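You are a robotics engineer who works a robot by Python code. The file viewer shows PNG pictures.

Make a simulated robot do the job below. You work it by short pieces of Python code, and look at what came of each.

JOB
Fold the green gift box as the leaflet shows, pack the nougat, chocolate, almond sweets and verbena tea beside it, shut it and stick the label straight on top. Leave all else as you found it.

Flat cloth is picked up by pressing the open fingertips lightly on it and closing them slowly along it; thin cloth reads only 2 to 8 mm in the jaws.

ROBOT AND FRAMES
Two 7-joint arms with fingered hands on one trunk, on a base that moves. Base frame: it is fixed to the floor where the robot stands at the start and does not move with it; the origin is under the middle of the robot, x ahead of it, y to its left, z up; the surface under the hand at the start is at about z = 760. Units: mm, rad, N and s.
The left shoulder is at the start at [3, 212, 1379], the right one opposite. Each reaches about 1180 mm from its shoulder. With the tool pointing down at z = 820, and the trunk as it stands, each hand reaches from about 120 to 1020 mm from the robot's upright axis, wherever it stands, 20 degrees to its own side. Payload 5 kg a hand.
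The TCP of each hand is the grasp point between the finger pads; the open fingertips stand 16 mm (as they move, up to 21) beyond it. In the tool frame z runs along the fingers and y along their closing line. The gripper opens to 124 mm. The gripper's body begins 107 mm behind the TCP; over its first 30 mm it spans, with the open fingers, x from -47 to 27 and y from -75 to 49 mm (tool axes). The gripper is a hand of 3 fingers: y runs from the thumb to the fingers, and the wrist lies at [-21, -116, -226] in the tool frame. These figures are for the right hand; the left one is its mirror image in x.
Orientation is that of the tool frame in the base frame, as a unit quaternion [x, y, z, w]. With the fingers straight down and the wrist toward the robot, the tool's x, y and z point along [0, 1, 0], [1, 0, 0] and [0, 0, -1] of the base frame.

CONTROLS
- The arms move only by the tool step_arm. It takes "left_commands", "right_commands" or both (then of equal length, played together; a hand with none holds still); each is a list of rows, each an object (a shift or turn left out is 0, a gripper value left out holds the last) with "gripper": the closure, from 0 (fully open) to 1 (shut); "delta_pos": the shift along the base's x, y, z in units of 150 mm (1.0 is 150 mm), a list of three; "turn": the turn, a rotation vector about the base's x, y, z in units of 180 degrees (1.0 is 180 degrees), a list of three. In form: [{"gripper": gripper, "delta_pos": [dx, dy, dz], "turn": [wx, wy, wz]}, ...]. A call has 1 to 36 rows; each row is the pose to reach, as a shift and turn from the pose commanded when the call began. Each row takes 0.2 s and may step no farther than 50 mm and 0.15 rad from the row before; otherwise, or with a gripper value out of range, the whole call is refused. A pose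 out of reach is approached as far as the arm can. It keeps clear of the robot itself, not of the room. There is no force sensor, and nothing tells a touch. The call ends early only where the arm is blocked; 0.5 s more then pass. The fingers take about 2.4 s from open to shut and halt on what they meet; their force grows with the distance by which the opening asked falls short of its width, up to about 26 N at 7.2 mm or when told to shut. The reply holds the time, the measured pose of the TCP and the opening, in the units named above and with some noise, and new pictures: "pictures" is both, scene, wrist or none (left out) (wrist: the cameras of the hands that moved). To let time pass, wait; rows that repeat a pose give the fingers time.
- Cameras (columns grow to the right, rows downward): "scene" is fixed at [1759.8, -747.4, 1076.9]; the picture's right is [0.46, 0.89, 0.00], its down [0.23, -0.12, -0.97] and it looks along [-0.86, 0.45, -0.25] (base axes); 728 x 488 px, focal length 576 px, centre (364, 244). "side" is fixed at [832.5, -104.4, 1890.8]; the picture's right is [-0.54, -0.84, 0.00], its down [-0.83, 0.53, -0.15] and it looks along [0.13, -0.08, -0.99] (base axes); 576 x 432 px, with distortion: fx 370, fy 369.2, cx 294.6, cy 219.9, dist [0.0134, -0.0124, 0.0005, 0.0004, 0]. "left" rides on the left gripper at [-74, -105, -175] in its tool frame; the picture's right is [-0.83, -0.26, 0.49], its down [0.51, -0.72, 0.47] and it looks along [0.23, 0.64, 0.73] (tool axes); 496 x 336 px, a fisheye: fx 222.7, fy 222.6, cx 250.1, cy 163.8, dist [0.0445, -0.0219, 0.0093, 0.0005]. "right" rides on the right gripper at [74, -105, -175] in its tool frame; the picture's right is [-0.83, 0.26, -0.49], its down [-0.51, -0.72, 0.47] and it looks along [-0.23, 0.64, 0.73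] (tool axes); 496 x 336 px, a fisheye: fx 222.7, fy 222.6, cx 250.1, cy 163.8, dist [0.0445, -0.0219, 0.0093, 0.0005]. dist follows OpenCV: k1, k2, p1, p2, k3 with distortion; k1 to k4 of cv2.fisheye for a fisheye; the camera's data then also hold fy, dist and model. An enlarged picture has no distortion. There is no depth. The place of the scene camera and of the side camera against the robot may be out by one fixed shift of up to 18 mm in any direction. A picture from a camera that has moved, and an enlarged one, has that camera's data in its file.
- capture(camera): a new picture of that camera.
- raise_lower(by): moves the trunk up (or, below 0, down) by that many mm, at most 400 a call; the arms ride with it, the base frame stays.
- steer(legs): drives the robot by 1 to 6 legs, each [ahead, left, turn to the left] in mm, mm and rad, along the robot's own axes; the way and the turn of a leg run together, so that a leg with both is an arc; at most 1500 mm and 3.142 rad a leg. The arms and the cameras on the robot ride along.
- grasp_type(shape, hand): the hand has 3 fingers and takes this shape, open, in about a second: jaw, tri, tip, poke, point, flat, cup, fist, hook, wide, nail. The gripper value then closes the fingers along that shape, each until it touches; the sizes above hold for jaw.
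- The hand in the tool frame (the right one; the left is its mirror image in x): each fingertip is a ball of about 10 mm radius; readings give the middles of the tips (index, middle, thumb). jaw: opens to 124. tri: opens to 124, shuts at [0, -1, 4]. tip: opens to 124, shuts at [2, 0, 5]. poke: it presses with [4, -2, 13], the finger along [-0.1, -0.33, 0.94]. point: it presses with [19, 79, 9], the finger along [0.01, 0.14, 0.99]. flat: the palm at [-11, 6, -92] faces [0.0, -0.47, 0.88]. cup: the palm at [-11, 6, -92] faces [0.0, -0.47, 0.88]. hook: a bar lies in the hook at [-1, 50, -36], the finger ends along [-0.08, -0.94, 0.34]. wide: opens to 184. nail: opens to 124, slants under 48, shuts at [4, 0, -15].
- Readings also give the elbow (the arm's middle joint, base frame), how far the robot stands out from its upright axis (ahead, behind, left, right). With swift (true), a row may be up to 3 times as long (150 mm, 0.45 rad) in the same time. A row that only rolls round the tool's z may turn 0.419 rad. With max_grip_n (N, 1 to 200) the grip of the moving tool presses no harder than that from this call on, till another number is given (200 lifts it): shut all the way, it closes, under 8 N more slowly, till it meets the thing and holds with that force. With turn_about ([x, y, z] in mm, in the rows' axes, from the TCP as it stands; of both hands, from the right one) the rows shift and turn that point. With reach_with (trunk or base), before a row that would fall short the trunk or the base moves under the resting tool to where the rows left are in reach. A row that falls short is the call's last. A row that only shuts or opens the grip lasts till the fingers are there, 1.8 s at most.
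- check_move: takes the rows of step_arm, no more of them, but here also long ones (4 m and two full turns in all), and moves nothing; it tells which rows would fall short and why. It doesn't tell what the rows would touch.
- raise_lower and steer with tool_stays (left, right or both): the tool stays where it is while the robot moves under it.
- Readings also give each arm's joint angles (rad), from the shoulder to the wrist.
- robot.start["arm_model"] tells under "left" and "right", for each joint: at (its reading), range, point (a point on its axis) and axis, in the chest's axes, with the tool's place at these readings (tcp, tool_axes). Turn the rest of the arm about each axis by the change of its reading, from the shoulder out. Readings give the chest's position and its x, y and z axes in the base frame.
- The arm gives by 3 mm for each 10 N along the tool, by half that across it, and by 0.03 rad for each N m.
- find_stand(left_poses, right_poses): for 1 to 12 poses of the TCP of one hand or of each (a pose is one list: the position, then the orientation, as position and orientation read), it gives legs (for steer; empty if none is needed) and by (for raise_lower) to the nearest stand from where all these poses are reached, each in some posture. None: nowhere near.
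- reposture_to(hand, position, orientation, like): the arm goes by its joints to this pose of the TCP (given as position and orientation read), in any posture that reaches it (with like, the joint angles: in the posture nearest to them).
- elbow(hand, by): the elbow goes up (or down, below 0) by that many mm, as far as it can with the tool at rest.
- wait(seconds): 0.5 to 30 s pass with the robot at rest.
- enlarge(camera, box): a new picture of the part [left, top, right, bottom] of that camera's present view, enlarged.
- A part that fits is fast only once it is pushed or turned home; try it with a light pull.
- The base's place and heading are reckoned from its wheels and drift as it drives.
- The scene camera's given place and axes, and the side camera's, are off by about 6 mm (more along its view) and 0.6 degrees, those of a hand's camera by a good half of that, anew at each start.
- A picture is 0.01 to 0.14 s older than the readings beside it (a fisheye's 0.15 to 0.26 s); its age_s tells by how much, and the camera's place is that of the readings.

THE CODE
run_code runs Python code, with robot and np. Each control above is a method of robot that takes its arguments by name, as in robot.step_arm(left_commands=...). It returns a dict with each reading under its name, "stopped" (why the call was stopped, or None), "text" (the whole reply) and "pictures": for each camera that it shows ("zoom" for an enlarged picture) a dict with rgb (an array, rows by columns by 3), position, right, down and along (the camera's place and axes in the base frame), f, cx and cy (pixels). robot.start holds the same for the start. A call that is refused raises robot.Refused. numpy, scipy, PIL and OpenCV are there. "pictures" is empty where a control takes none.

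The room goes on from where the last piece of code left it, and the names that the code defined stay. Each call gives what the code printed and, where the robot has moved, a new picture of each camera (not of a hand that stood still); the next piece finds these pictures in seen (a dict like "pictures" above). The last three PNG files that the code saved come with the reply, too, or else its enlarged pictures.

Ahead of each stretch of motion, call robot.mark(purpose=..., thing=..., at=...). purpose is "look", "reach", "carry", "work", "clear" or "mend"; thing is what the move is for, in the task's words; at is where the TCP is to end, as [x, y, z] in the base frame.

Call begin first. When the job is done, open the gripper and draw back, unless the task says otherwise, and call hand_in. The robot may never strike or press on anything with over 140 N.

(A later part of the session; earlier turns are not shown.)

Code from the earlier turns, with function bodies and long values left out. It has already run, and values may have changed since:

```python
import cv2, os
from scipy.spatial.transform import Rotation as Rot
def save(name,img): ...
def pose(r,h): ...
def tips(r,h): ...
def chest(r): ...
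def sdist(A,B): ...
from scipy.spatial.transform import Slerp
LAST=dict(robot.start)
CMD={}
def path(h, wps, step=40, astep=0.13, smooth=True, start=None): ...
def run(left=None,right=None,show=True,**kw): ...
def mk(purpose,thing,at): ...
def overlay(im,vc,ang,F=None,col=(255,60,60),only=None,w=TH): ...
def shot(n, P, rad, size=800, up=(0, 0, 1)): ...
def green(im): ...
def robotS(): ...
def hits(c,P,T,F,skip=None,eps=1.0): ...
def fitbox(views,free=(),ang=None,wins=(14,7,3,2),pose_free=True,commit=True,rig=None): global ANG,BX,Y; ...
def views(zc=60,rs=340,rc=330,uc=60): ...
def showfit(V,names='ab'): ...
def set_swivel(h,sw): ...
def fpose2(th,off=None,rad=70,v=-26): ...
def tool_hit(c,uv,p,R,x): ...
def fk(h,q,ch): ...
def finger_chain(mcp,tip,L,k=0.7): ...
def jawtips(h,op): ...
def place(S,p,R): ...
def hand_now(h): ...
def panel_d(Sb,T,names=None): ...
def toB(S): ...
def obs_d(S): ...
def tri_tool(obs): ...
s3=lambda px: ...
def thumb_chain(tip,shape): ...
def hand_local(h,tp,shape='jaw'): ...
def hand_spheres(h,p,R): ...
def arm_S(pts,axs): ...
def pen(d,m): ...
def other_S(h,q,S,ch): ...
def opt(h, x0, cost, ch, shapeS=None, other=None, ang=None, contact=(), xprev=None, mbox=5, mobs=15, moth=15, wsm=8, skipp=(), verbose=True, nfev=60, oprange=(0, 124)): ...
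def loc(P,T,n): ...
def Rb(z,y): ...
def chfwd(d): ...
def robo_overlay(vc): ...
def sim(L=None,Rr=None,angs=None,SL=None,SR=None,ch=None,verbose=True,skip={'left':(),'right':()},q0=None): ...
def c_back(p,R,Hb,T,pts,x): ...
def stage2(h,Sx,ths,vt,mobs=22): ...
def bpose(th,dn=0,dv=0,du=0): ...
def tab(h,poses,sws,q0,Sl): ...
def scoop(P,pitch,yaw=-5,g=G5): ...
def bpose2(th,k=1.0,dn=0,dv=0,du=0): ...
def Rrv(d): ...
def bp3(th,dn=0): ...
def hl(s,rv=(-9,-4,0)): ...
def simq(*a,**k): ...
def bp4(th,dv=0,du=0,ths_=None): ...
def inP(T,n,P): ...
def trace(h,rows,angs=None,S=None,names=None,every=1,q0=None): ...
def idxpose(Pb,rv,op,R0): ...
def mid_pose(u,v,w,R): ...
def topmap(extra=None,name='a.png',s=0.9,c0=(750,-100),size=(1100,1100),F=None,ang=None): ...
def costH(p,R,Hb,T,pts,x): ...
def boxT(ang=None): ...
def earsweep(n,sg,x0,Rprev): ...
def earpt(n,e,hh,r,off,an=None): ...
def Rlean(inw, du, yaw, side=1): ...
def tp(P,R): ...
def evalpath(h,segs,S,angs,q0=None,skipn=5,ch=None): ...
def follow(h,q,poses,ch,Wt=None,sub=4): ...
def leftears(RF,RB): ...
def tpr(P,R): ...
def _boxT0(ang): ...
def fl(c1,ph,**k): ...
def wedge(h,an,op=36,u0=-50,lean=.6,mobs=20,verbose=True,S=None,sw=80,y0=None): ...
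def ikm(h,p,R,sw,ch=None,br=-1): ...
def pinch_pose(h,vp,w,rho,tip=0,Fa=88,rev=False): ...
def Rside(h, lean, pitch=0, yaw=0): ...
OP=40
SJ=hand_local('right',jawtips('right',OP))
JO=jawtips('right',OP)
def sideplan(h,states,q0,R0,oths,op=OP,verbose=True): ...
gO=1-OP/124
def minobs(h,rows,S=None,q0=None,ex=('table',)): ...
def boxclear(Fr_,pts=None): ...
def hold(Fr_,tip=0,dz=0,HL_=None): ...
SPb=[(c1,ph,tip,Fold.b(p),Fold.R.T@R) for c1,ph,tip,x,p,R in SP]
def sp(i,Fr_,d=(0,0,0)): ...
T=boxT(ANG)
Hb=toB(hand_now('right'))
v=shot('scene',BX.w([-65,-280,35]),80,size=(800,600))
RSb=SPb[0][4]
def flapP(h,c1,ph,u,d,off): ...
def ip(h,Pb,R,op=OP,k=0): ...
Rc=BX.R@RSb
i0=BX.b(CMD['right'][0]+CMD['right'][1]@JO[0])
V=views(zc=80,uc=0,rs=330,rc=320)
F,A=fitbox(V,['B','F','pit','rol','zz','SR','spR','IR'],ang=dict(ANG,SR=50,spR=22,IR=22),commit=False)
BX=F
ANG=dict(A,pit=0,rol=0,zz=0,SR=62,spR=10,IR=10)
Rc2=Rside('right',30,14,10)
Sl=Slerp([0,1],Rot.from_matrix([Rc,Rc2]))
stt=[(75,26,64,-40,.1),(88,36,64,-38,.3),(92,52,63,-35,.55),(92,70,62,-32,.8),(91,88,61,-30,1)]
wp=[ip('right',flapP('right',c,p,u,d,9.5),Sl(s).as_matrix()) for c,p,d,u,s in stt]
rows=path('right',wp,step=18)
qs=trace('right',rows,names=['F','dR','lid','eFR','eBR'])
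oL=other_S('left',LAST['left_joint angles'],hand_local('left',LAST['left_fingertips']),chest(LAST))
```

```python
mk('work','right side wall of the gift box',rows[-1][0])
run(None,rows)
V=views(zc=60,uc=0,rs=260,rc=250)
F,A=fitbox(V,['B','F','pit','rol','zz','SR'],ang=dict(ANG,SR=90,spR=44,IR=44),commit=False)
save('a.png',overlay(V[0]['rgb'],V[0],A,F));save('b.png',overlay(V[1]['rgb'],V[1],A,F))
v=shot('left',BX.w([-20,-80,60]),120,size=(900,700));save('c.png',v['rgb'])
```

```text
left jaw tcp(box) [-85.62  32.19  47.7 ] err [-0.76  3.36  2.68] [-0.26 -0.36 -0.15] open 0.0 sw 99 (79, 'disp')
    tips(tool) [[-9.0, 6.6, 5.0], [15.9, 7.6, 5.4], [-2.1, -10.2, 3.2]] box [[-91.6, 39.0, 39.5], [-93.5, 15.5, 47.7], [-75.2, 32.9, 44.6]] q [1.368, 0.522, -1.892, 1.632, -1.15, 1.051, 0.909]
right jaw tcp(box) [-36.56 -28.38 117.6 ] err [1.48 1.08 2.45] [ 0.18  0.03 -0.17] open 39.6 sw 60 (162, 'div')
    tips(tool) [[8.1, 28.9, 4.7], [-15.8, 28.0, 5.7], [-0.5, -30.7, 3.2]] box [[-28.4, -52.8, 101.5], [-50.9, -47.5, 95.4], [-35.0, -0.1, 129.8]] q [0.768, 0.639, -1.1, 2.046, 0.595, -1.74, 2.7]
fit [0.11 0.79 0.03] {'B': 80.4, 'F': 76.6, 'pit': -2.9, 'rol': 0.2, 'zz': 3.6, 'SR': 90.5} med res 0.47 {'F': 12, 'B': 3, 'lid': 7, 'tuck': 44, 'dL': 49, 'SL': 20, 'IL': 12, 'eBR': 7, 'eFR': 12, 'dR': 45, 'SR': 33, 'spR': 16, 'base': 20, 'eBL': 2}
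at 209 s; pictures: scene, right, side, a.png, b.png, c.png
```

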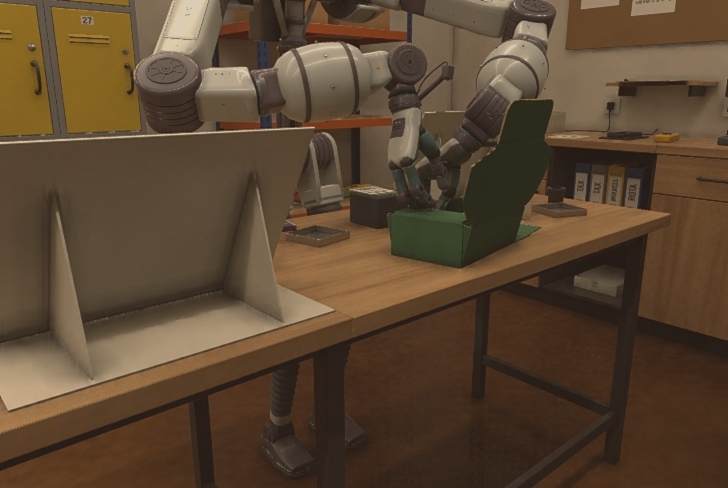

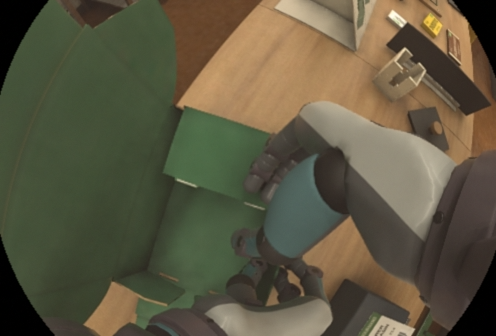

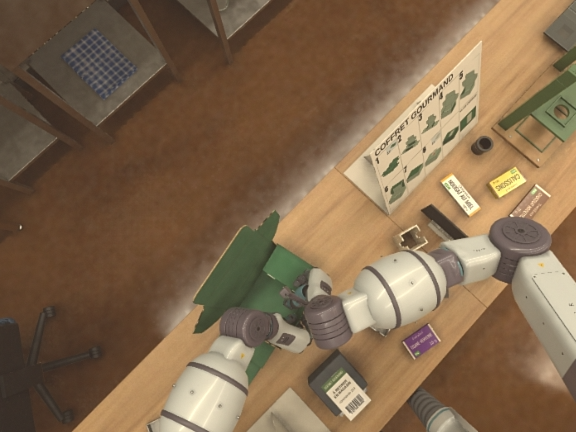

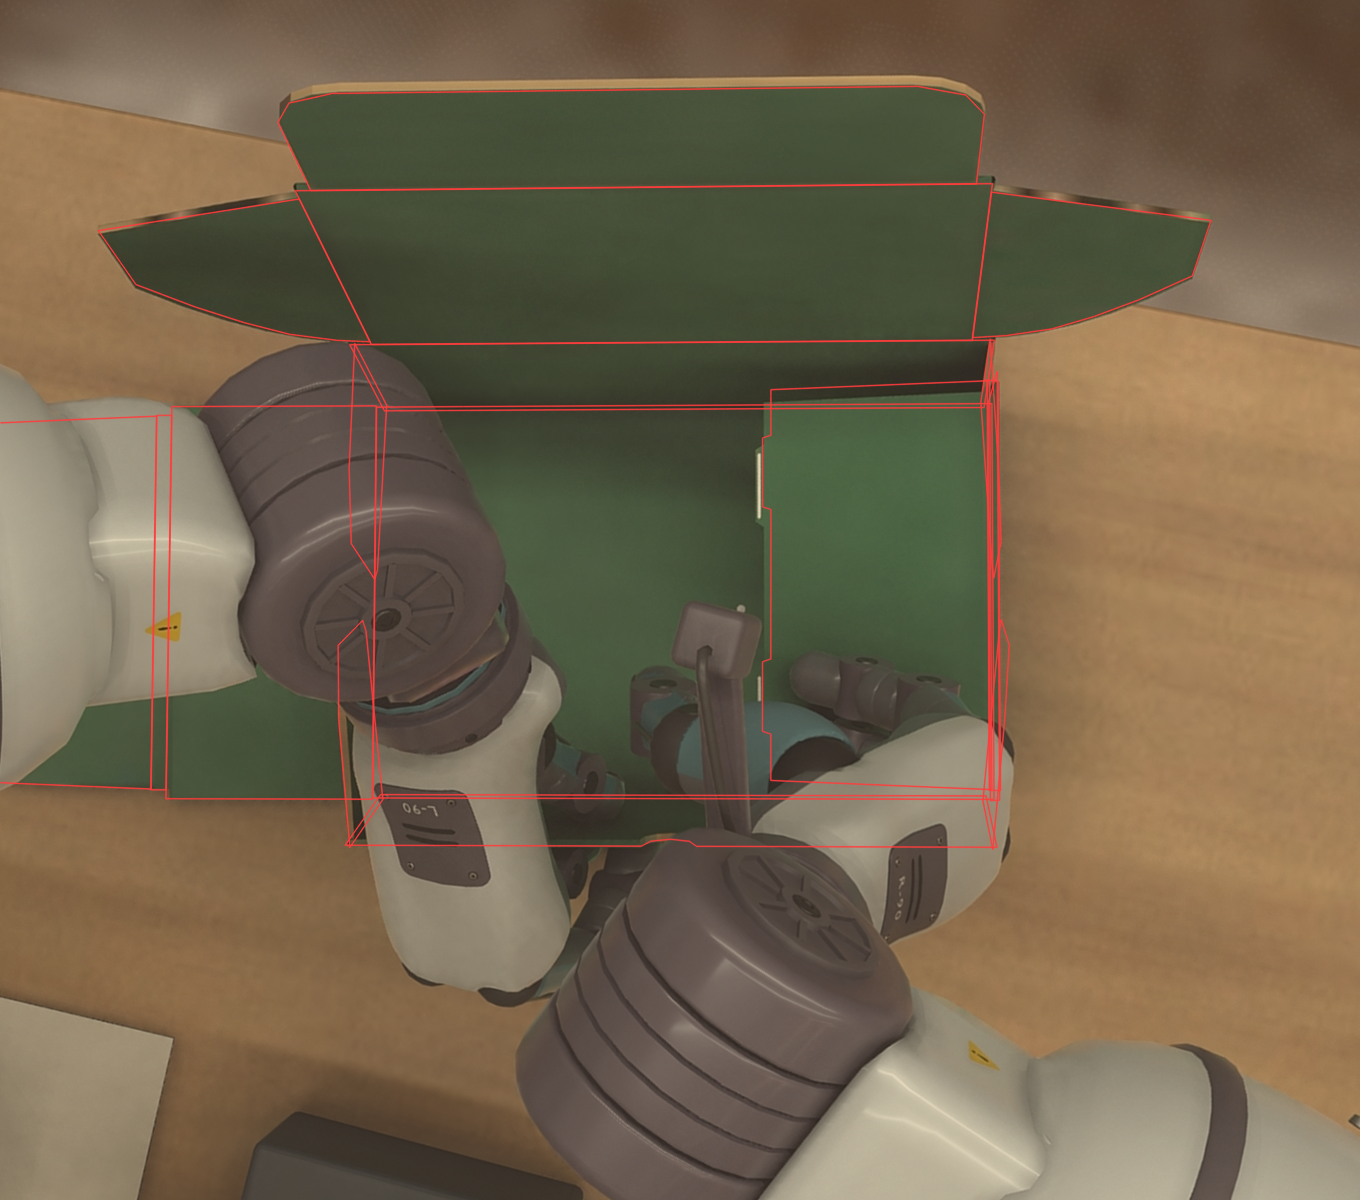

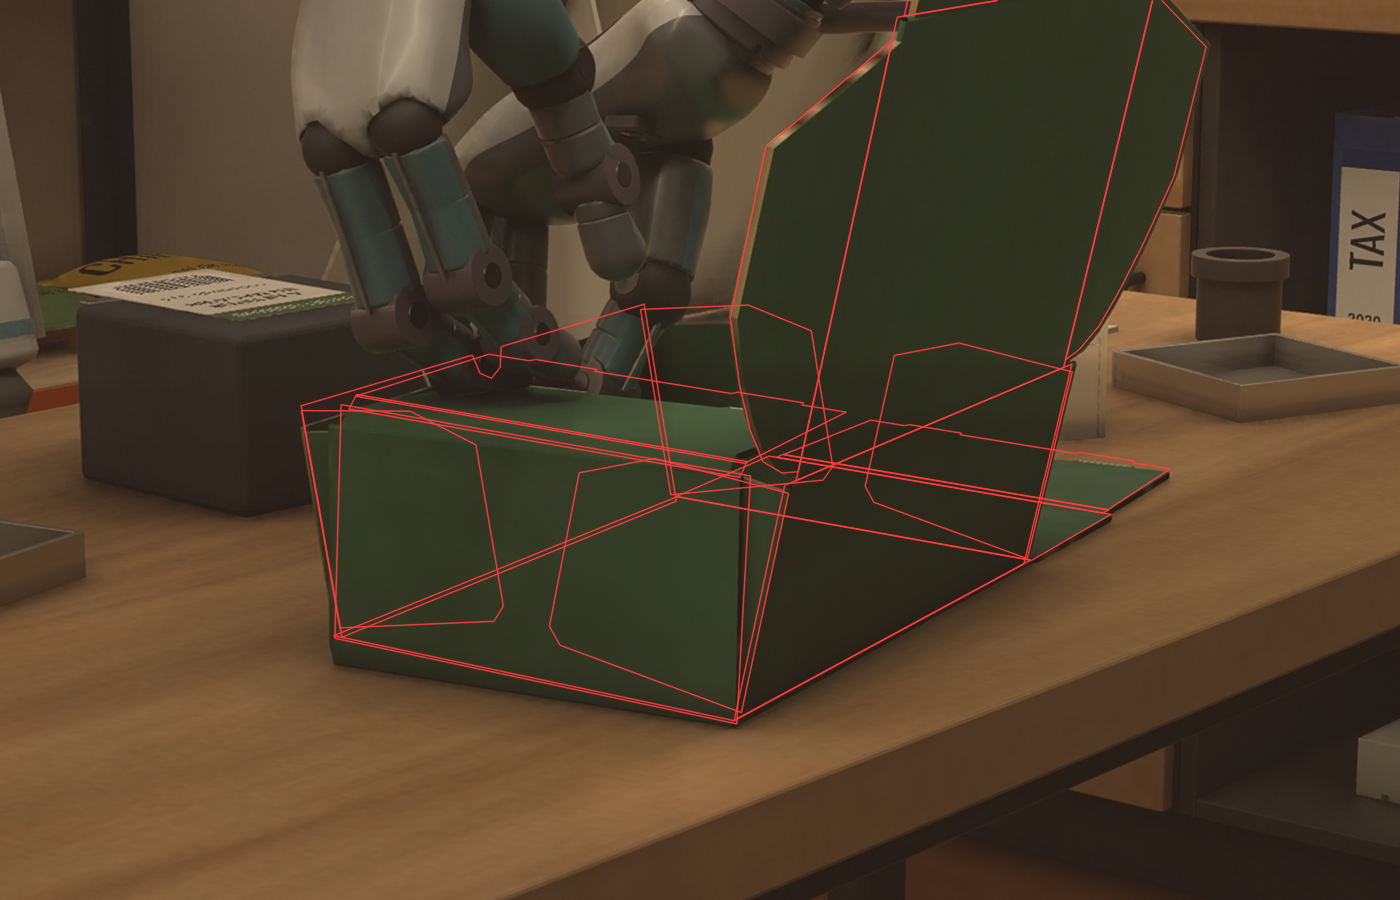

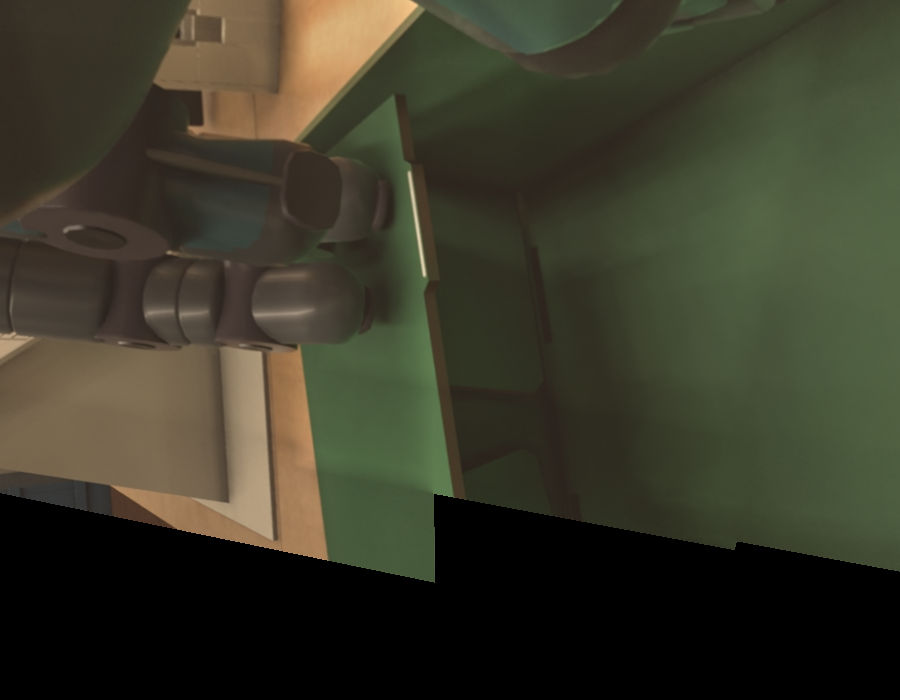

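```python
F,A=fitbox(V,['B','F','SR'],ang=dict(ANG,SR=90,spR=48,IR=48),commit=True)
ch=chest(LAST);oL=other_S('left',LAST['left_joint angles'],hand_local('left',LAST['left_fingertips']),ch)
def forkplan(h,states,q0,R0,oth,op=OP,verbose=True):
    sv=1 if h=='left' else -1;n='IL' if h=='left' else 'IR';so='SL' if h=='left' else 'SR';x=np.r_[q0,op/100];Rprev=R0;out=[]
    for c1,ph,d,u0,lean in states:
        an=dict(ANG,**({'SL':c1,'spL':ph/2,'IL':ph/2} if h=='left' else {'SR':c1,'spR':ph/2,'IR':ph/2}))
        def cost(p,R,Hb,T,pts,x):
            l=inP(T,n,Hb);yb=R[:,1]@BX.R;zb=R[:,2]@BX.R
            return np.r_[(l[16]-[u0,sv*(208.5+d),-9.5])*[.4,2,3],Rot.from_matrix(R@Rprev.T).as_rotvec()*10,yb[0]*40,(-sv*zb[1]-np.sin(np.radians(lean)))*80,max(0,abs(x[5])-1.85)*150,max(0,abs(x[6])-2.75)*150]
        x,p,R,Hb=opt(h,x,cost,ch,other=oth,ang=an,contact=[(i,-2) for i in (0,1,2,8,9,10,16,17,18)],mbox=4,mobs=20,moth=22,wsm=3,oprange=(op,op),verbose=verbose)
        T=boxT(an);l=inP(T,n,Hb);o=inP(T,so,Hb);Rprev=R;out.append((c1,ph,x,p,R))
        print((c1,ph,d),'th',(l[16]-[0,sv*208.5,0]).round(),'box',Hb[16,:3].round(),'idx',Hb[0,:3].round(),'mid',Hb[8,:3].round(),'gap',(-o[[0,8],2]-10).round(),'z',R[:,2]@BX.R,'y',R[:,1]@BX.R)
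    return out
FK=forkplan('right',[(62,62,40,-30,35),(78,68,39,-28,30),(90,82,38,-25,25),(90,100,38,-22,20),(90,125,38,-20,12),(90,150,42,-18,5),(90,166,50,-15,0)],LAST['right_joint angles'],pose(LAST,'right')[1],oL)
```

```text
fit [0.11 1.33 0.04] {'B': 77.5, 'F': 80.6, 'SR': 91.6} med res 0.43 {'F': 16, 'B': 3, 'lid': 7, 'tuck': 44, 'dL': 50, 'SL': 21, 'IL': 11, 'eBR': 12, 'eFR': 16, 'dR': 46, 'SR': 17, 'spR': 17, 'base': 8, 'eBL': 2, 'eFL': 2, 'IR': 6}
   q [ 0.7   0.91 -0.97  1.98  0.81 -1.41  2.45  0.4 ] sw 72 | box -1 s16 IR | obs 66 s10 table | oth 166 wrist [-113. -203.  342.]
(62, 62, 40) th [-30. -40.  -9.] box [ -30. -146.  119.] idx [ -22. -194.   84.] mid [ -45. -190.   78.] gap [14. 14.] z [ 0.27  0.57 -0.77] y [-0.   -0.81 -0.59]
   q [ 0.73  0.84 -1.02  2.01  0.7  -1.53  2.53  0.4 ] sw 68 | box -1 s16 IR | obs 71 s8 table | oth 136 wrist [-113. -148.  344.]
(78, 68, 39) th [-28. -39. -10.] box [ -28. -109.  117.] idx [ -20. -161.   87.] mid [ -43. -157.   81.] gap [10.  8.] z [ 0.28  0.5  -0.82] y [-0.   -0.85 -0.52]
   q [ 0.75  0.76 -1.08  2.    0.59 -1.62  2.58  0.4 ] sw 66 | box -2 s8 eFR | obs 61 s8 table | oth 110 wrist [-112.  -98.  332.]
(90, 82, 38) th [-25. -38. -10.] box [-25. -81. 103.] idx [ -17. -135.   78.] mid [ -40. -132.   71.] gap [ 2. -1.] z [ 0.29  0.42 -0.86] y [-0.   -0.9  -0.44]
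   q [ 0.79  0.7  -1.14  1.96  0.54 -1.71  2.55  0.4 ] sw 65 | box -2 s8 eFR | obs 54 s8 table | oth 81 wrist [-100.  -73.  323.]
(90, 100, 38) th [-22. -38.  -9.] box [-22. -77.  91.] idx [ -13. -133.   71.] mid [ -37. -132.   64.] gap [ 1. -1.] z [ 0.25  0.34 -0.91] y [ 0.01 -0.94 -0.35]
   q [ 0.81  0.65 -1.21  1.92  0.44 -1.81  2.57  0.4 ] sw 65 | box -1 s16 IR | obs 44 s8 table | oth 50 wrist [-98. -42. 302.]
(90, 125, 38) th [-20. -38.  -9.] box [-20. -78.  73.] idx [ -12. -137.   60.] mid [ -35. -136.   54.] gap [4. 3.] z [ 0.25  0.21 -0.94] y [-0.   -0.98 -0.22]
   q [ 0.87  0.63 -1.33  1.88  0.37 -1.85  2.63  0.4 ] sw 69 | box -1 s16 IR | obs 32 s8 table | oth 33 wrist [-100.  -19.  275.]
(90, 150, 42) th [-18. -42.  -9.] box [-18. -85.  53.] idx [ -10. -144.   49.] mid [ -33. -144.   42.] gap [12. 12.] z [ 0.27  0.09 -0.96] y [-0.   -1.   -0.09]
   q [ 0.97  0.61 -1.51  1.84  0.37 -1.85  2.73  0.4 ] sw 76 | box -1 s16 IR | obs 21 s8 table | oth 25 wrist [-103.   -7.  250.]
(90, 166, 50) th [-15. -50.  -9.] box [-15. -92.  38.] idx [  -7. -152.   38.] mid [ -30. -152.   31.] gap [20. 20.] z [ 0.29  0.   -0.96] y [ 0. -1. -0.]
at 209 s; pictures: none, as the robot has not moved
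```

```python
def thp(h,Pb,R,op=OP): return ip(h,Pb,R,op,2)
R0f=FK[0][4];cr=CMD['right'];Sl=Slerp([0,1],Rot.from_matrix([cr[1],R0f]))
wp=[ip('right',[-30,-66,120],Sl(.3).as_matrix()),ip('right',[-30,-105,136],Sl(.8).as_matrix()),thp('right',[-32,-112,171],R0f),thp('right',[-31,-145,155],R0f),thp('right',[-30,-156,128],R0f)]
rows=path('right',wp,step=26)
_=trace('right',rows,angs=dict(ANG,SR=62,spR=32,IR=32),names=['IR','SR','spR','F','dR'])
mk('work','right side wall of the gift box',FK[-1][3])
run(None,rows)
V=views(zc=60,uc=0,rs=260,rc=250)
F,A=fitbox(V,['B','F','SR','spR','IR'],ang=dict(ANG,SR=64,spR=32,IR=32),commit=False)
save('a.png',overlay(V[0]['rgb'],V[0],A,F));save('b.png',overlay(V[1]['rgb'],V[1],A,F))
```

```text
0 g0.68 sw61 q6 -1.72 e0 table 103 s8 i [-30. -66. 120.] t [-37. -14. 150.] [('IR', -8, 4), ('F', 35, 10), ('spR', 60, 12)]
1 g0.68 sw62 q6 -1.69 e0 table 115 s10 i [-30. -85. 131.] t [-37. -34. 163.] [('IR', -9, 11), ('F', 44, 10), ('spR', 58, 12)]
2 g0.68 sw64 q6 -1.63 e0 table 119 s10 i [ -30. -108.  136.] t [-38. -59. 170.] [('IR', -11, 10), ('F', 48, 10), ('spR', 49, 10)]
3 g0.68 sw66 q6 -1.59 e0 table 119 s10 i [ -27. -131.  136.] t [-35. -83. 170.] [('IR', -7, 8), ('spR', 40, 10), ('SR', 46, 10)]
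4 g0.68 sw68 q6 -1.55 e0 table 119 s10 i [ -24. -155.  136.] t [ -32. -107.  171.] [('IR', 13, 8), ('spR', 40, 10), ('SR', 45, 10)]
5 g0.68 sw69 q6 -1.51 e0 table 114 s10 i [ -23. -179.  131.] t [ -31. -130.  166.] [('IR', 16, 16), ('spR', 37, 8), ('SR', 43, 8)]
6 g0.68 sw71 q6 -1.47 e0 table 99 s10 i [ -23. -196.  117.] t [ -31. -148.  151.] [('IR', 22, 16), ('spR', 35, 8), ('SR', 39, 8)]
7 g0.68 sw72 q6 -1.42 e0 table 76 s10 i [ -22. -204.   93.] t [ -30. -156.  128.] [('IR', 14, 16), ('spR', 31, 8), ('SR', 32, 8)]
left jaw tcp(box) [-85.39  30.88  47.7 ] err [-0.44  3.33  2.68] [-0.17 -0.3  -0.16] open 0.0 sw 99 (79, 'disp')
    tips(tool) [[-9.0, 6.6, 5.0], [15.9, 7.6, 5.4], [-2.1, -10.2, 3.2]] box [[-91.4, 37.7, 39.5], [-93.3, 14.2, 47.7], [-75.0, 31.6, 44.6]] q [1.365, 0.522, -1.892, 1.628, -1.147, 1.051, 0.906]
right jaw tcp(box) [ -30.73 -183.42  113.5 ] err [ 0.12 -1.55  0.96] [ 0.35 -0.3   0.02] open 41.4 sw 72 (116, 'leaflet')
    tips(tool) [[8.1, 28.9, 4.7], [-15.5, 29.9, 5.5], [-0.5, -30.7, 3.2]] box [[-21.6, -205.2, 94.4], [-44.0, -201.7, 87.9], [-30.4, -156.9, 129.3]] q [0.693, 0.93, -0.944, 1.977, 0.829, -1.407, 2.431]
fit [-0.   -0.31  0.03] {'B': 77.5, 'F': 81.4, 'SR': 48.7, 'spR': 42.2, 'IR': 25.6} med res 0.38 {'F': 14, 'B': 3, 'lid': 7, 'tuck': 44, 'dL': 47, 'SL': 20, 'IL': 11, 'dR': 44, 'SR': 16, 'IR': 27, 'eBL': 2, 'eFL': 2}
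at 211 s; pictures: scene, right, side, a.png, b.png
```

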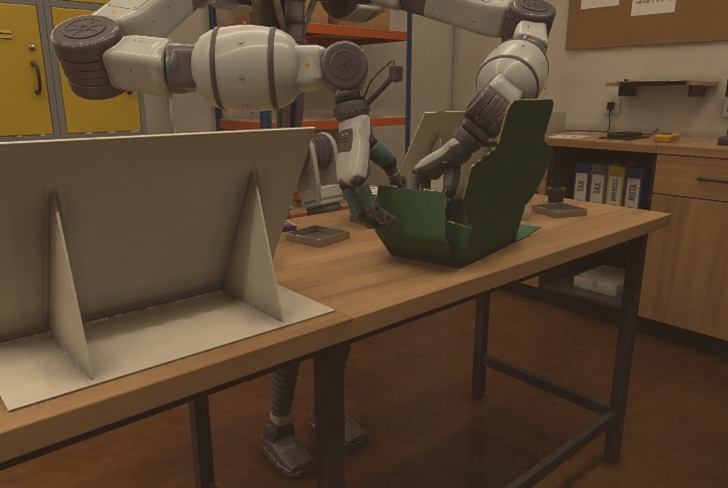

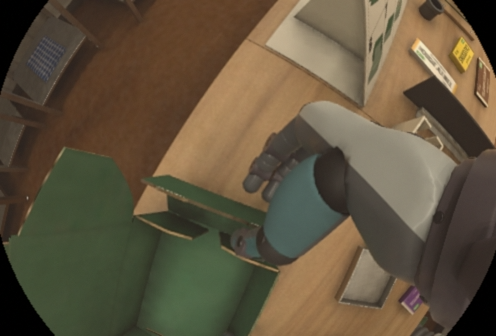

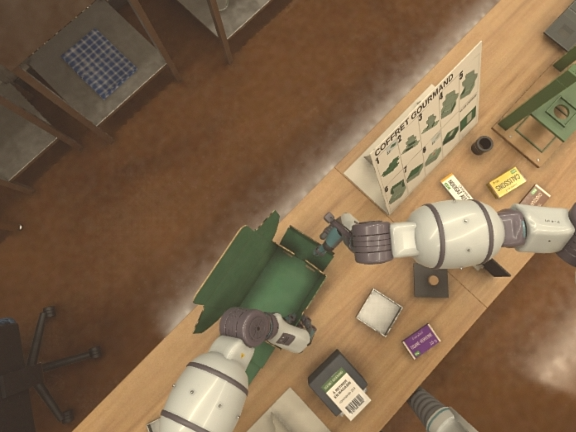

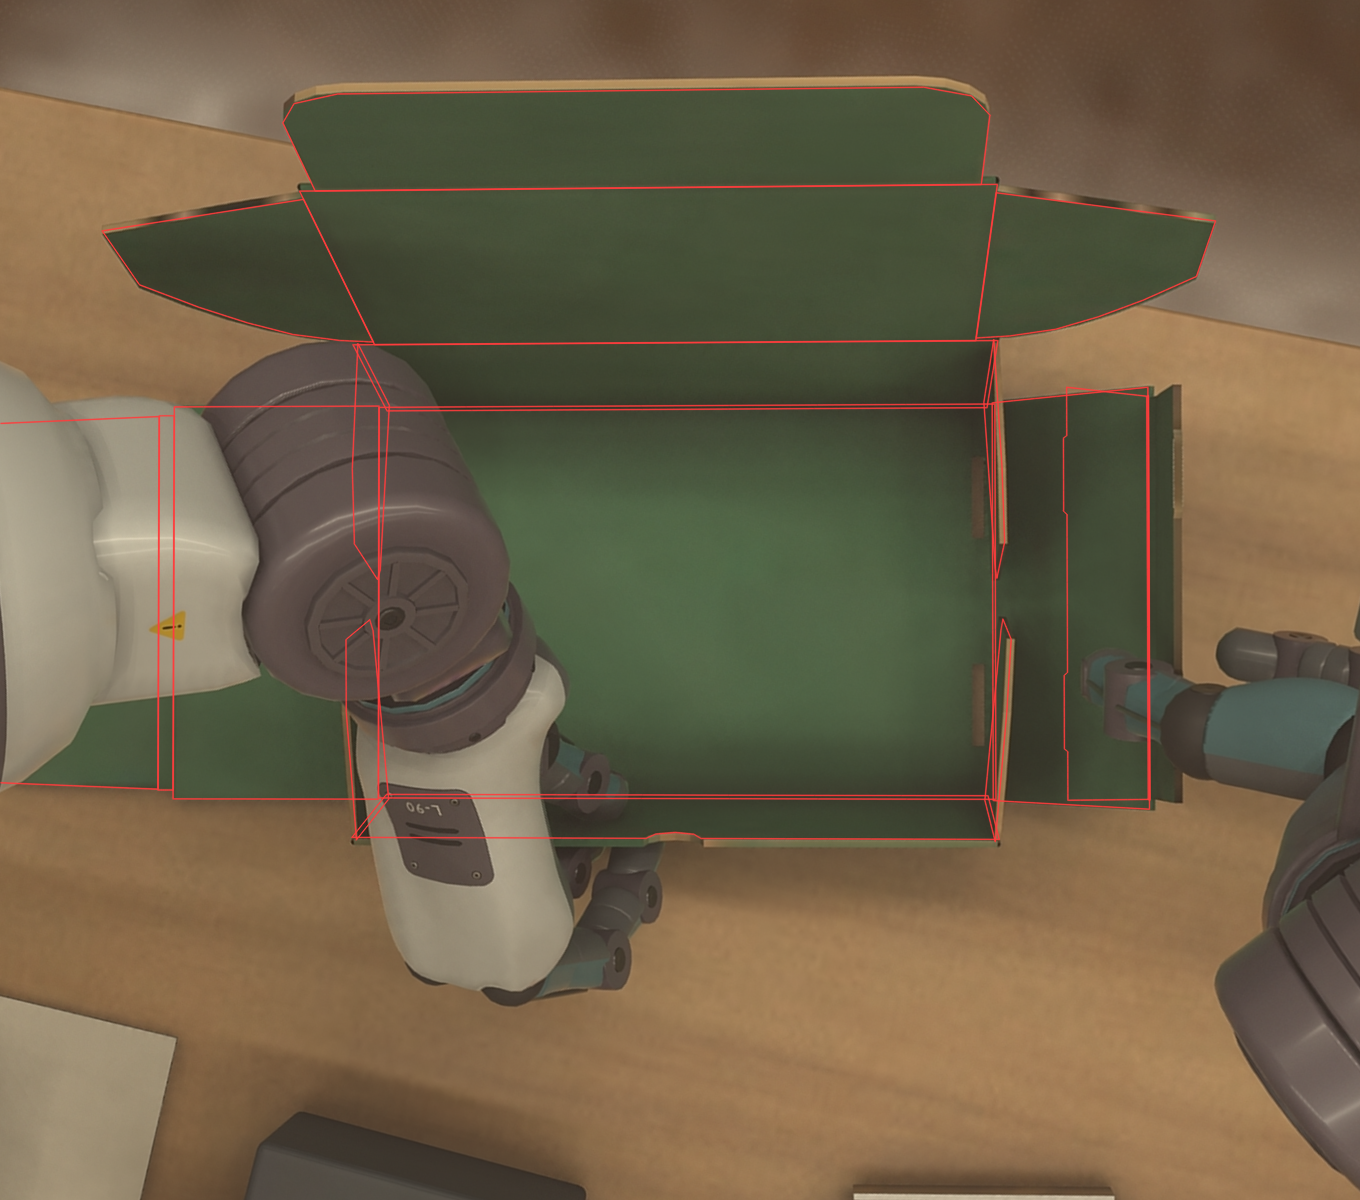

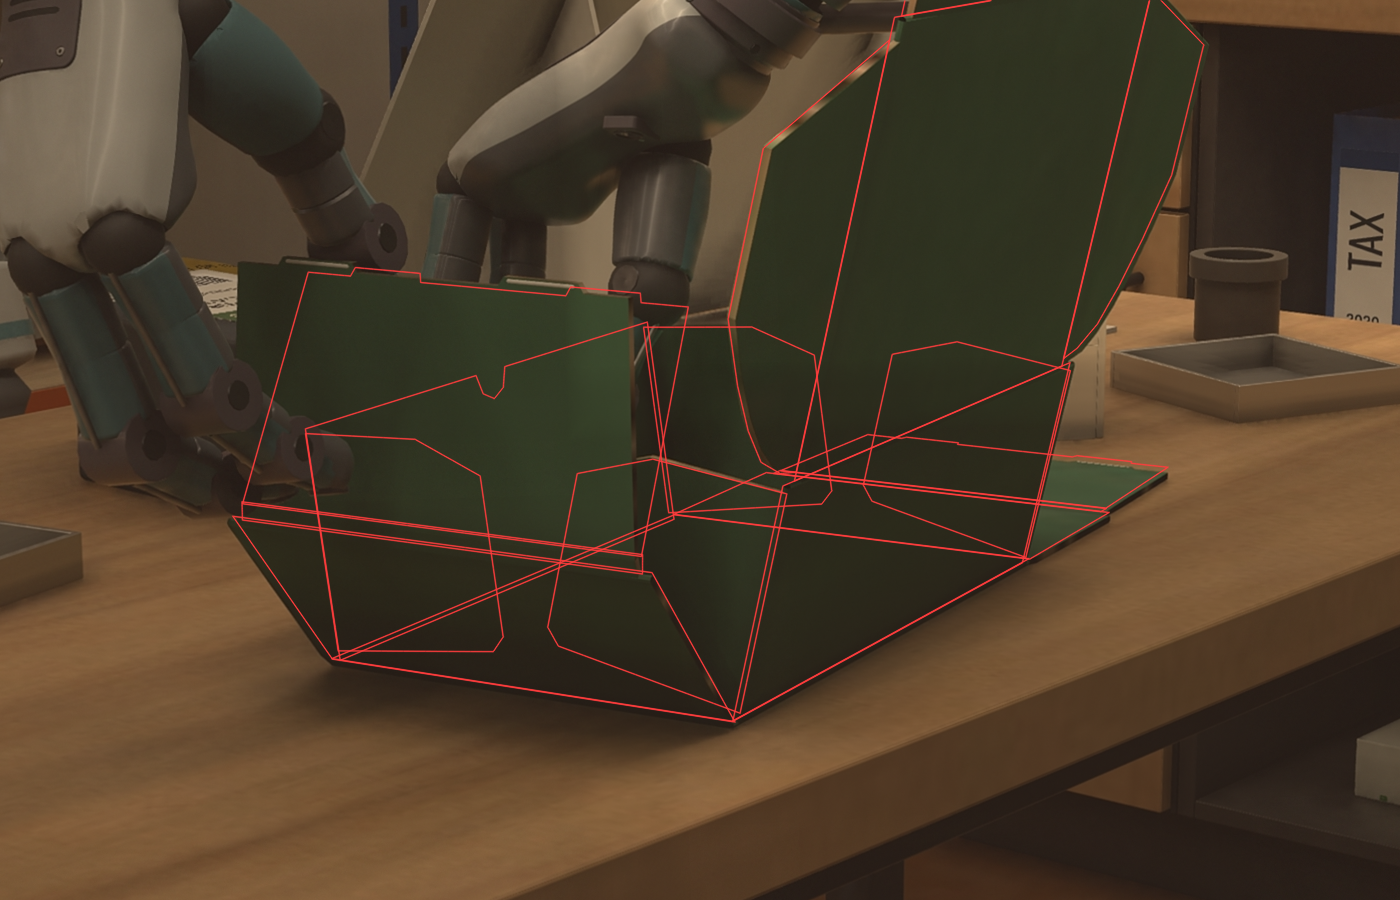

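```python
F,A=fitbox(V,['SR','spR','IR'],ang=dict(ANG,SR=48,spR=22,IR=22,B=77.5,F=81.4),commit=True)
T=boxT(ANG);print('tip',T['IR'][0]@[-40,-290.5,1.35]+T['IR'][1],'c3',T['IR'][0]@[-40,-208.5,1.35]+T['IR'][1])
FK0=forkplan('right',[(48,44,40,-30,35),(62,48,40,-30,35),(78,55,39,-28,32),(90,68,38,-26,28)],LAST['right_joint angles'],pose(LAST,'right')[1],oL,verbose=False)
R0f=FK0[0][4]
wp=[thp('right',[-30,-158,150],R0f),thp('right',[-30,-166,169],R0f),thp('right',[-30,-190,169],R0f),thp('right',[-30,-199,145],R0f),thp('right',[-30,-196,110],R0f)]
r1=path('right',wp,step=24)
_=trace('right',r1,names=['IR','SR','spR','F','dR'])
r2=path('right',[[f[3],f[4],gO] for f in FK0[1:]+FK[2:5]],step=16,start=r1[-1])
print(minobs('right',r1+r2),len(r2))
```

```text
fit [-0.05 -0.54  0.04] {'SR': 47.9, 'spR': 17.1, 'IR': 28.2} med res 0.39 {'F': 14, 'B': 3, 'lid': 7, 'tuck': 44, 'dL': 48, 'SL': 20, 'IL': 12, 'dR': 44, 'SR': 18, 'IR': 38, 'eBL': 2, 'eFL': 2}
tip [ -40.   -173.71  149.14] c3 [ -40.   -178.18   67.26]
(48, 44, 40) th [-30. -40.  -9.] box [ -30. -187.  108.] idx [ -22. -235.   73.] mid [ -45. -231.   67.] gap [26. 27.] z [ 0.28  0.57 -0.77] y [-0.  -0.8 -0.6]
(62, 48, 40) th [-30. -40. -10.] box [ -30. -156.  121.] idx [ -22. -204.   86.] mid [ -45. -201.   80.] gap [23. 22.] z [ 0.28  0.57 -0.77] y [ 0.  -0.8 -0.6]
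(78, 55, 39) th [-28. -39. -10.] box [ -28. -118.  123.] idx [ -20. -168.   90.] mid [ -43. -164.   84.] gap [16. 14.] z [ 0.28  0.53 -0.8 ] y [-0.   -0.83 -0.55]
(90, 68, 38) th [-26. -38. -10.] box [-26. -86. 112.] idx [ -18. -139.   84.] mid [ -41. -135.   77.] gap [6. 3.] z [ 0.29  0.47 -0.83] y [-0.   -0.87 -0.49]
0 g0.68 sw72 q6 -1.44 e0 table 97 s10 i [ -22. -206.  114.] t [ -30. -158.  149.] [('IR', 4, 16), ('spR', 36, 8), ('SR', 42, 8)]
1 g0.68 sw72 q6 -1.45 e0 leaflet 111 s7 i [ -22. -214.  134.] t [ -30. -166.  169.] [('IR', 9, 16), ('spR', 57, 8), ('SR', 63, 8)]
2 g0.68 sw74 q6 -1.43 e0 leaflet 90 s7 i [ -22. -236.  134.] t [ -30. -188.  169.] [('IR', 13, 16), ('spR', 70, 8), ('SR', 76, 8)]
3 g0.68 sw75 q6 -1.39 e0 leaflet 78 s15 i [ -22. -246.  118.] t [ -30. -198.  153.] [('IR', 13, 16), ('spR', 67, 8), ('SR', 72, 8)]
4 g0.68 sw75 q6 -1.36 e0 leaflet 74 s15 i [ -22. -247.   97.] t [ -30. -199.  131.] [('IR', 12, 16), ('spR', 56, 16), ('SR', 62, 16)]
5 g0.68 sw75 q6 -1.33 e0 leaflet 76 s15 i [ -22. -244.   75.] t [ -30. -196.  110.] [('IR', 8, 16), ('spR', 34, 16), ('SR', 40, 16)]
{} 10
at 211 s; pictures: none, as the robot has not moved
```

```python
wp=[thp('right',[-30,-157,152],R0f),thp('right',[-30,-165,173],R0f),thp('right',[-30,-191,173],R0f),thp('right',[-30,-200,148],R0f),thp('right',[-30,-196,110],R0f)]
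r1=path('right',wp,step=23)
r2=path('right',[[f[3],f[4],gO] for f in FK0[1:]+FK[2:5]],step=15,start=r1[-1])
mk('mend','right side wall of the gift box',r1[-1][0])
run(None,r1,show=False)
mk('work','right side wall of the gift box',FK[-1][3])
run(None,r2)
V=views(zc=60,uc=0,rs=260,rc=250)
F,A=fitbox(V,['B','F','SR'],ang=dict(ANG,SR=90,spR=62,IR=62),commit=False)
save('a.png',overlay(V[0]['rgb'],V[0],A,F));save('b.png',overlay(V[1]['rgb'],V[1],A,F))
c=robot.capture(camera='left')['pictures']['left'];save('c.png',cv2.resize(c['rgb'],None,fx=2,fy=2))
```

```text
left jaw tcp(box) [-85.94  31.55  47.5 ] err [-1.07  3.4   2.48] [-0.26 -0.36 -0.15] open 0.0 sw 99 (78, 'disp')
    tips(tool) [[-9.0, 6.6, 5.0], [15.9, 7.6, 5.4], [-2.1, -10.2, 3.2]] box [[-92.0, 38.4, 39.3], [-93.8, 14.9, 47.5], [-75.5, 32.2, 44.4]] q [1.367, 0.522, -1.892, 1.628, -1.148, 1.051, 0.908]
right jaw tcp(box) [ -20.41 -105.23   75.  ] err [0.43 2.46 5.99] [ 0.97 -0.42  0.04] open 38.8 sw 64 (169, 'div')
    tips(tool) [[9.0, 27.3, 4.2], [-16.5, 28.9, 4.4], [-0.5, -30.7, 4.6]] box [[-10.6, -131.4, 66.9], [-35.2, -131.3, 59.9], [-19.7, -74.3, 77.7]] q [0.794, 0.649, -1.182, 1.927, 0.433, -1.805, 2.564]
fit [ 0.37 -0.2   0.05] {'B': 78.4, 'F': 88.0, 'SR': 91.2} med res 0.45 {'B': 4, 'lid': 7, 'tuck': 44, 'dL': 46, 'SL': 21, 'IL': 11, 'eBR': 11, 'dR': 46, 'SR': 16, 'spR': 12, 'base': 2, 'F': 5, 'eBL': 2, 'eFL': 1, 'eFR': 5}
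at 215 s; pictures: scene, right, side, a.png, b.png, c.png
```

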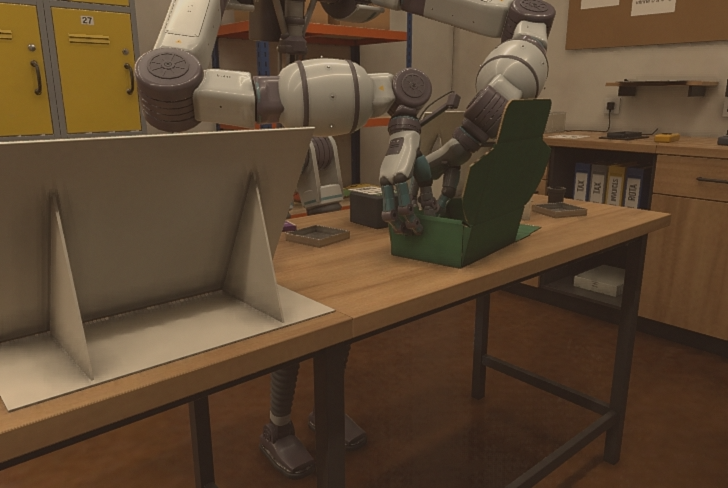

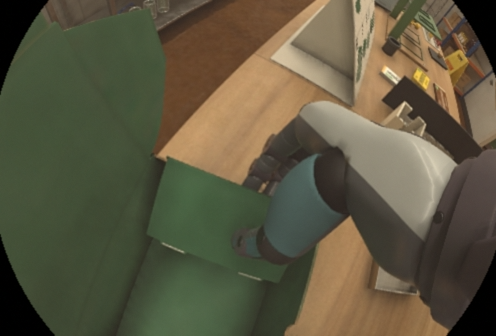

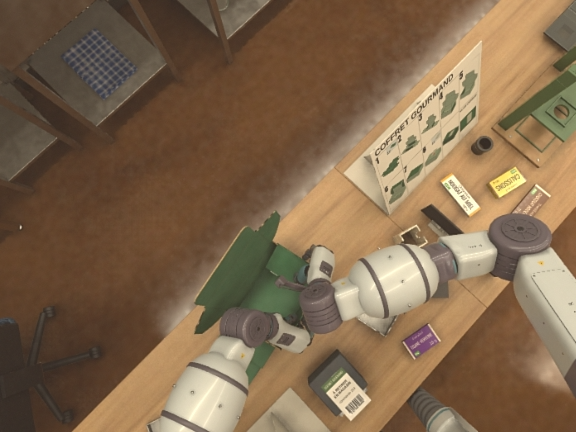

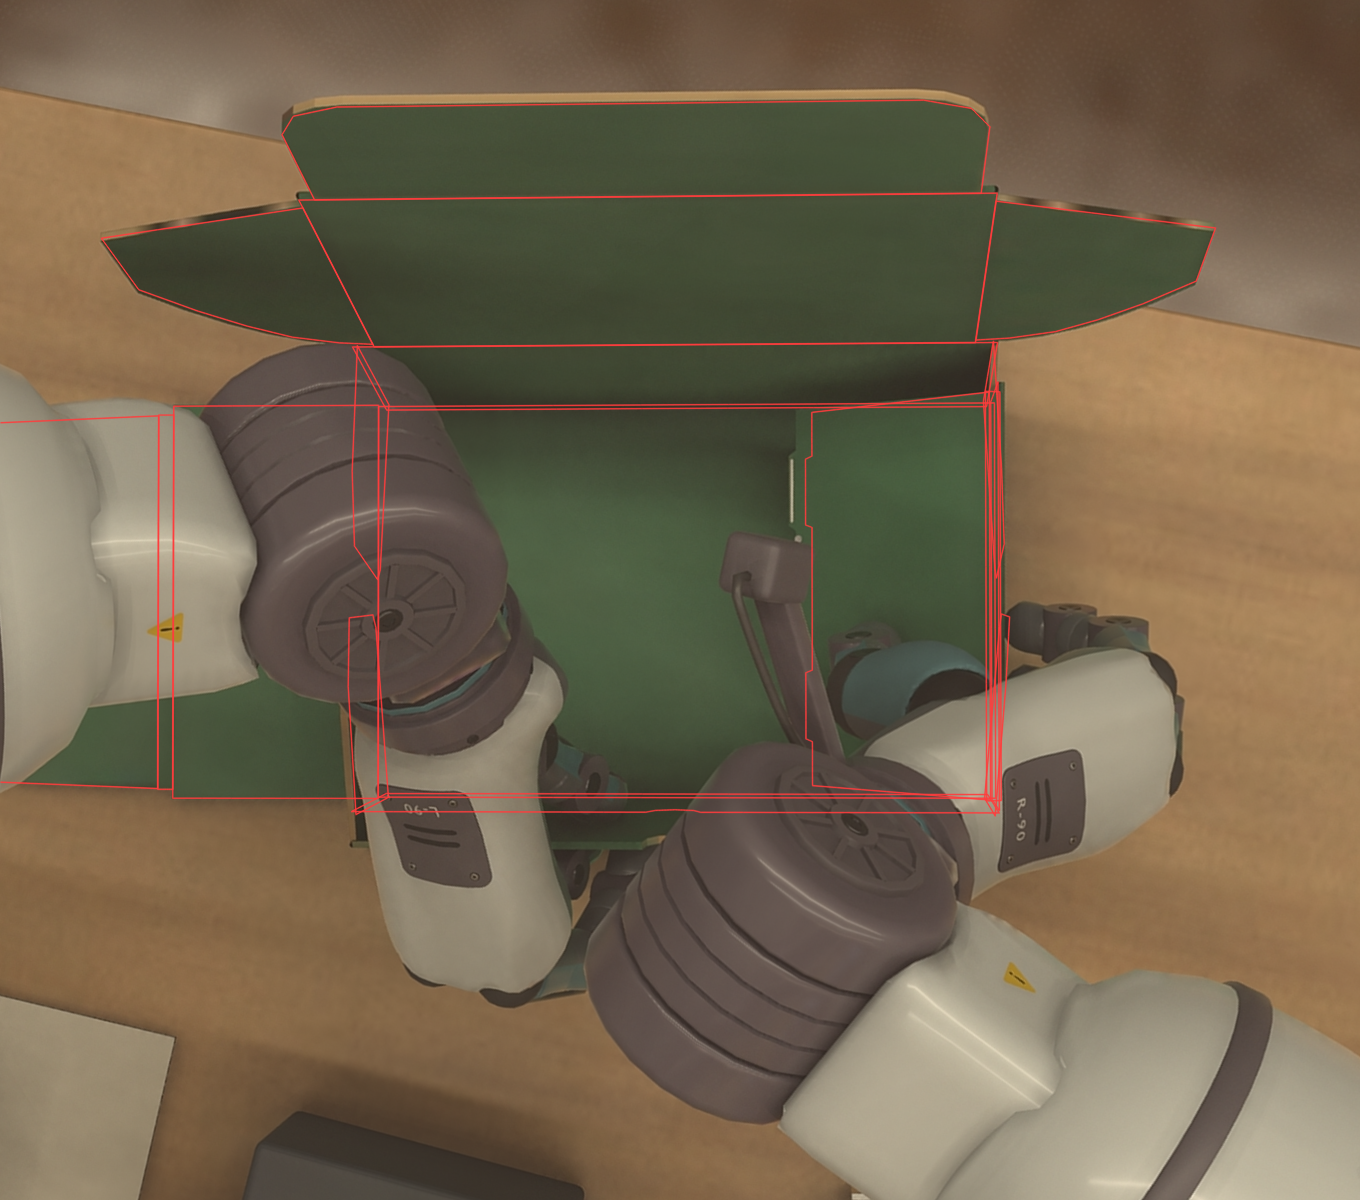

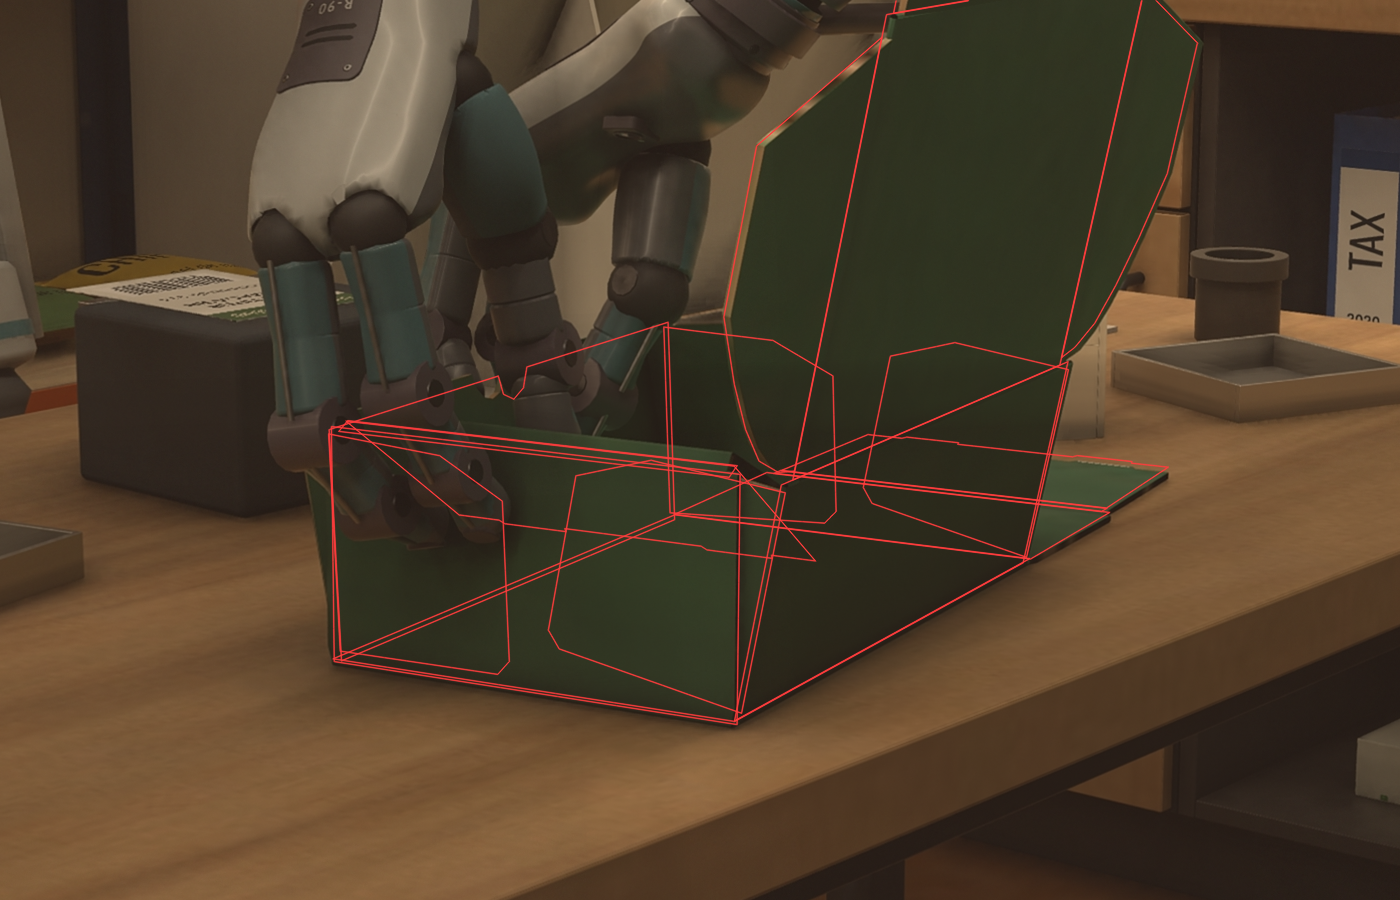

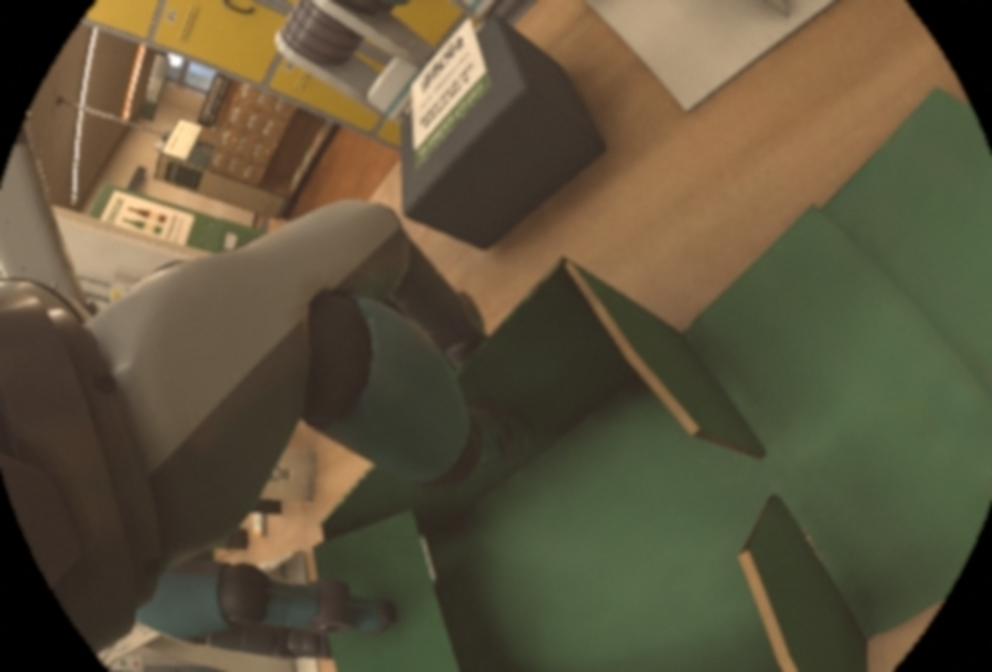

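```python
ANG.update(SR=90,spR=55,IR=62,B=78.4)
FK2=forkplan('right',[(90,140,43,-19,8),(90,155,49,-17,3),(90,168,54,-15,0)],LAST['right_joint angles'],pose(LAST,'right')[1],oL)
rows=path('right',[[f[3],f[4],gO] for f in FK2],step=9)
run(None,rows)
V=views(zc=60,uc=0,rs=260,rc=250)
F,A=fitbox(V,['B','SR'],ang=dict(ANG,SR=88,spR=82,IR=82),commit=False)
save('a.png',overlay(V[1]['rgb'],V[1],A,F))
v=shot('right',BX.w([0,-100,30]),110,size=(1000,800));save('b.png',v['rgb'])
v=shot('left',BX.w([-20,-100,30]),100,size=(900,700));save('c.png',v['rgb'])
```

```text
q [ 0.8   0.62 -1.23  1.89  0.36 -1.84  2.57  0.4 ] sw 65 | box -1 s16 IR | obs 34 s8 table | oth 38 wrist [-99. -26. 284.]
(90, 140, 43) th [-19. -43.  -9.] box [-19. -79.  59.] idx [ -11. -138.   51.] mid [ -34. -138.   44.] gap [6. 6.] z [ 0.26  0.14 -0.96] y [-0.   -0.99 -0.15]
   q [ 0.89  0.62 -1.39  1.86  0.34 -1.85  2.66  0.4 ] sw 70 | box -1 s16 IR | obs 24 s8 table | oth 30 wrist [-103.  -11.  262.]
(90, 155, 49) th [-17. -49.  -9.] box [-17. -85.  44.] idx [  -9. -144.   42.] mid [ -32. -144.   34.] gap [12. 12.] z [ 0.29  0.06 -0.96] y [ 0.   -1.   -0.06]
   q [ 0.93  0.61 -1.47  1.83  0.33 -1.85  2.7   0.4 ] sw 74 | box -1 s16 IR | obs 16 s8 table | oth 25 wrist [-104.   -8.  244.]
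(90, 168, 54) th [-15. -54.  -9.] box [-15. -93.  33.] idx [  -7. -153.   34.] mid [ -30. -153.   26.] gap [20. 21.] z [ 0.3   0.   -0.95] y [ 0. -1. -0.]
left jaw tcp(box) [-86.8   31.61  47.8 ] err [-1.92  3.46  2.78] [-0.31 -0.5  -0.03] open 0.0 sw 99 (77, 'disp')
    tips(tool) [[-9.0, 6.3, 5.1], [15.9, 7.6, 5.4], [-0.5, -9.6, 3.0]] box [[-92.5, 38.4, 39.5], [-94.7, 14.9, 47.8], [-77.0, 30.9, 45.4]] q [1.36, 0.518, -1.892, 1.621, -1.147, 1.049, 0.902]
right jaw tcp(box) [ -18.51 -111.16   66.8 ] err [-2.63 12.04 31.08] [ 5.5  -1.34  1.3 ] open 49.4 sw 66 (166, 'rcup')
    tips(tool) [[9.7, 29.7, 4.6], [-16.2, 30.2, 5.2], [1.5, -44.2, 3.7]] box [[-7.1, -140.3, 62.7], [-31.4, -140.5, 53.7], [-16.9, -66.8, 68.1]] q [0.81, 0.63, -1.272, 1.908, 0.288, -1.84, 2.592]
fit [ 0.34 -0.16  0.04] {'B': 78.6, 'SR': 90.6} med res 0.47 {'B': 4, 'lid': 7, 'tuck': 44, 'dL': 49, 'SL': 21, 'IL': 10, 'eBR': 7, 'eFR': 4, 'dR': 45, 'SR': 16, 'spR': 14, 'base': 1, 'F': 5, 'eBL': 2, 'eFL': 1}
at 217 s; pictures: scene, right, side, a.png, b.png, c.png
```

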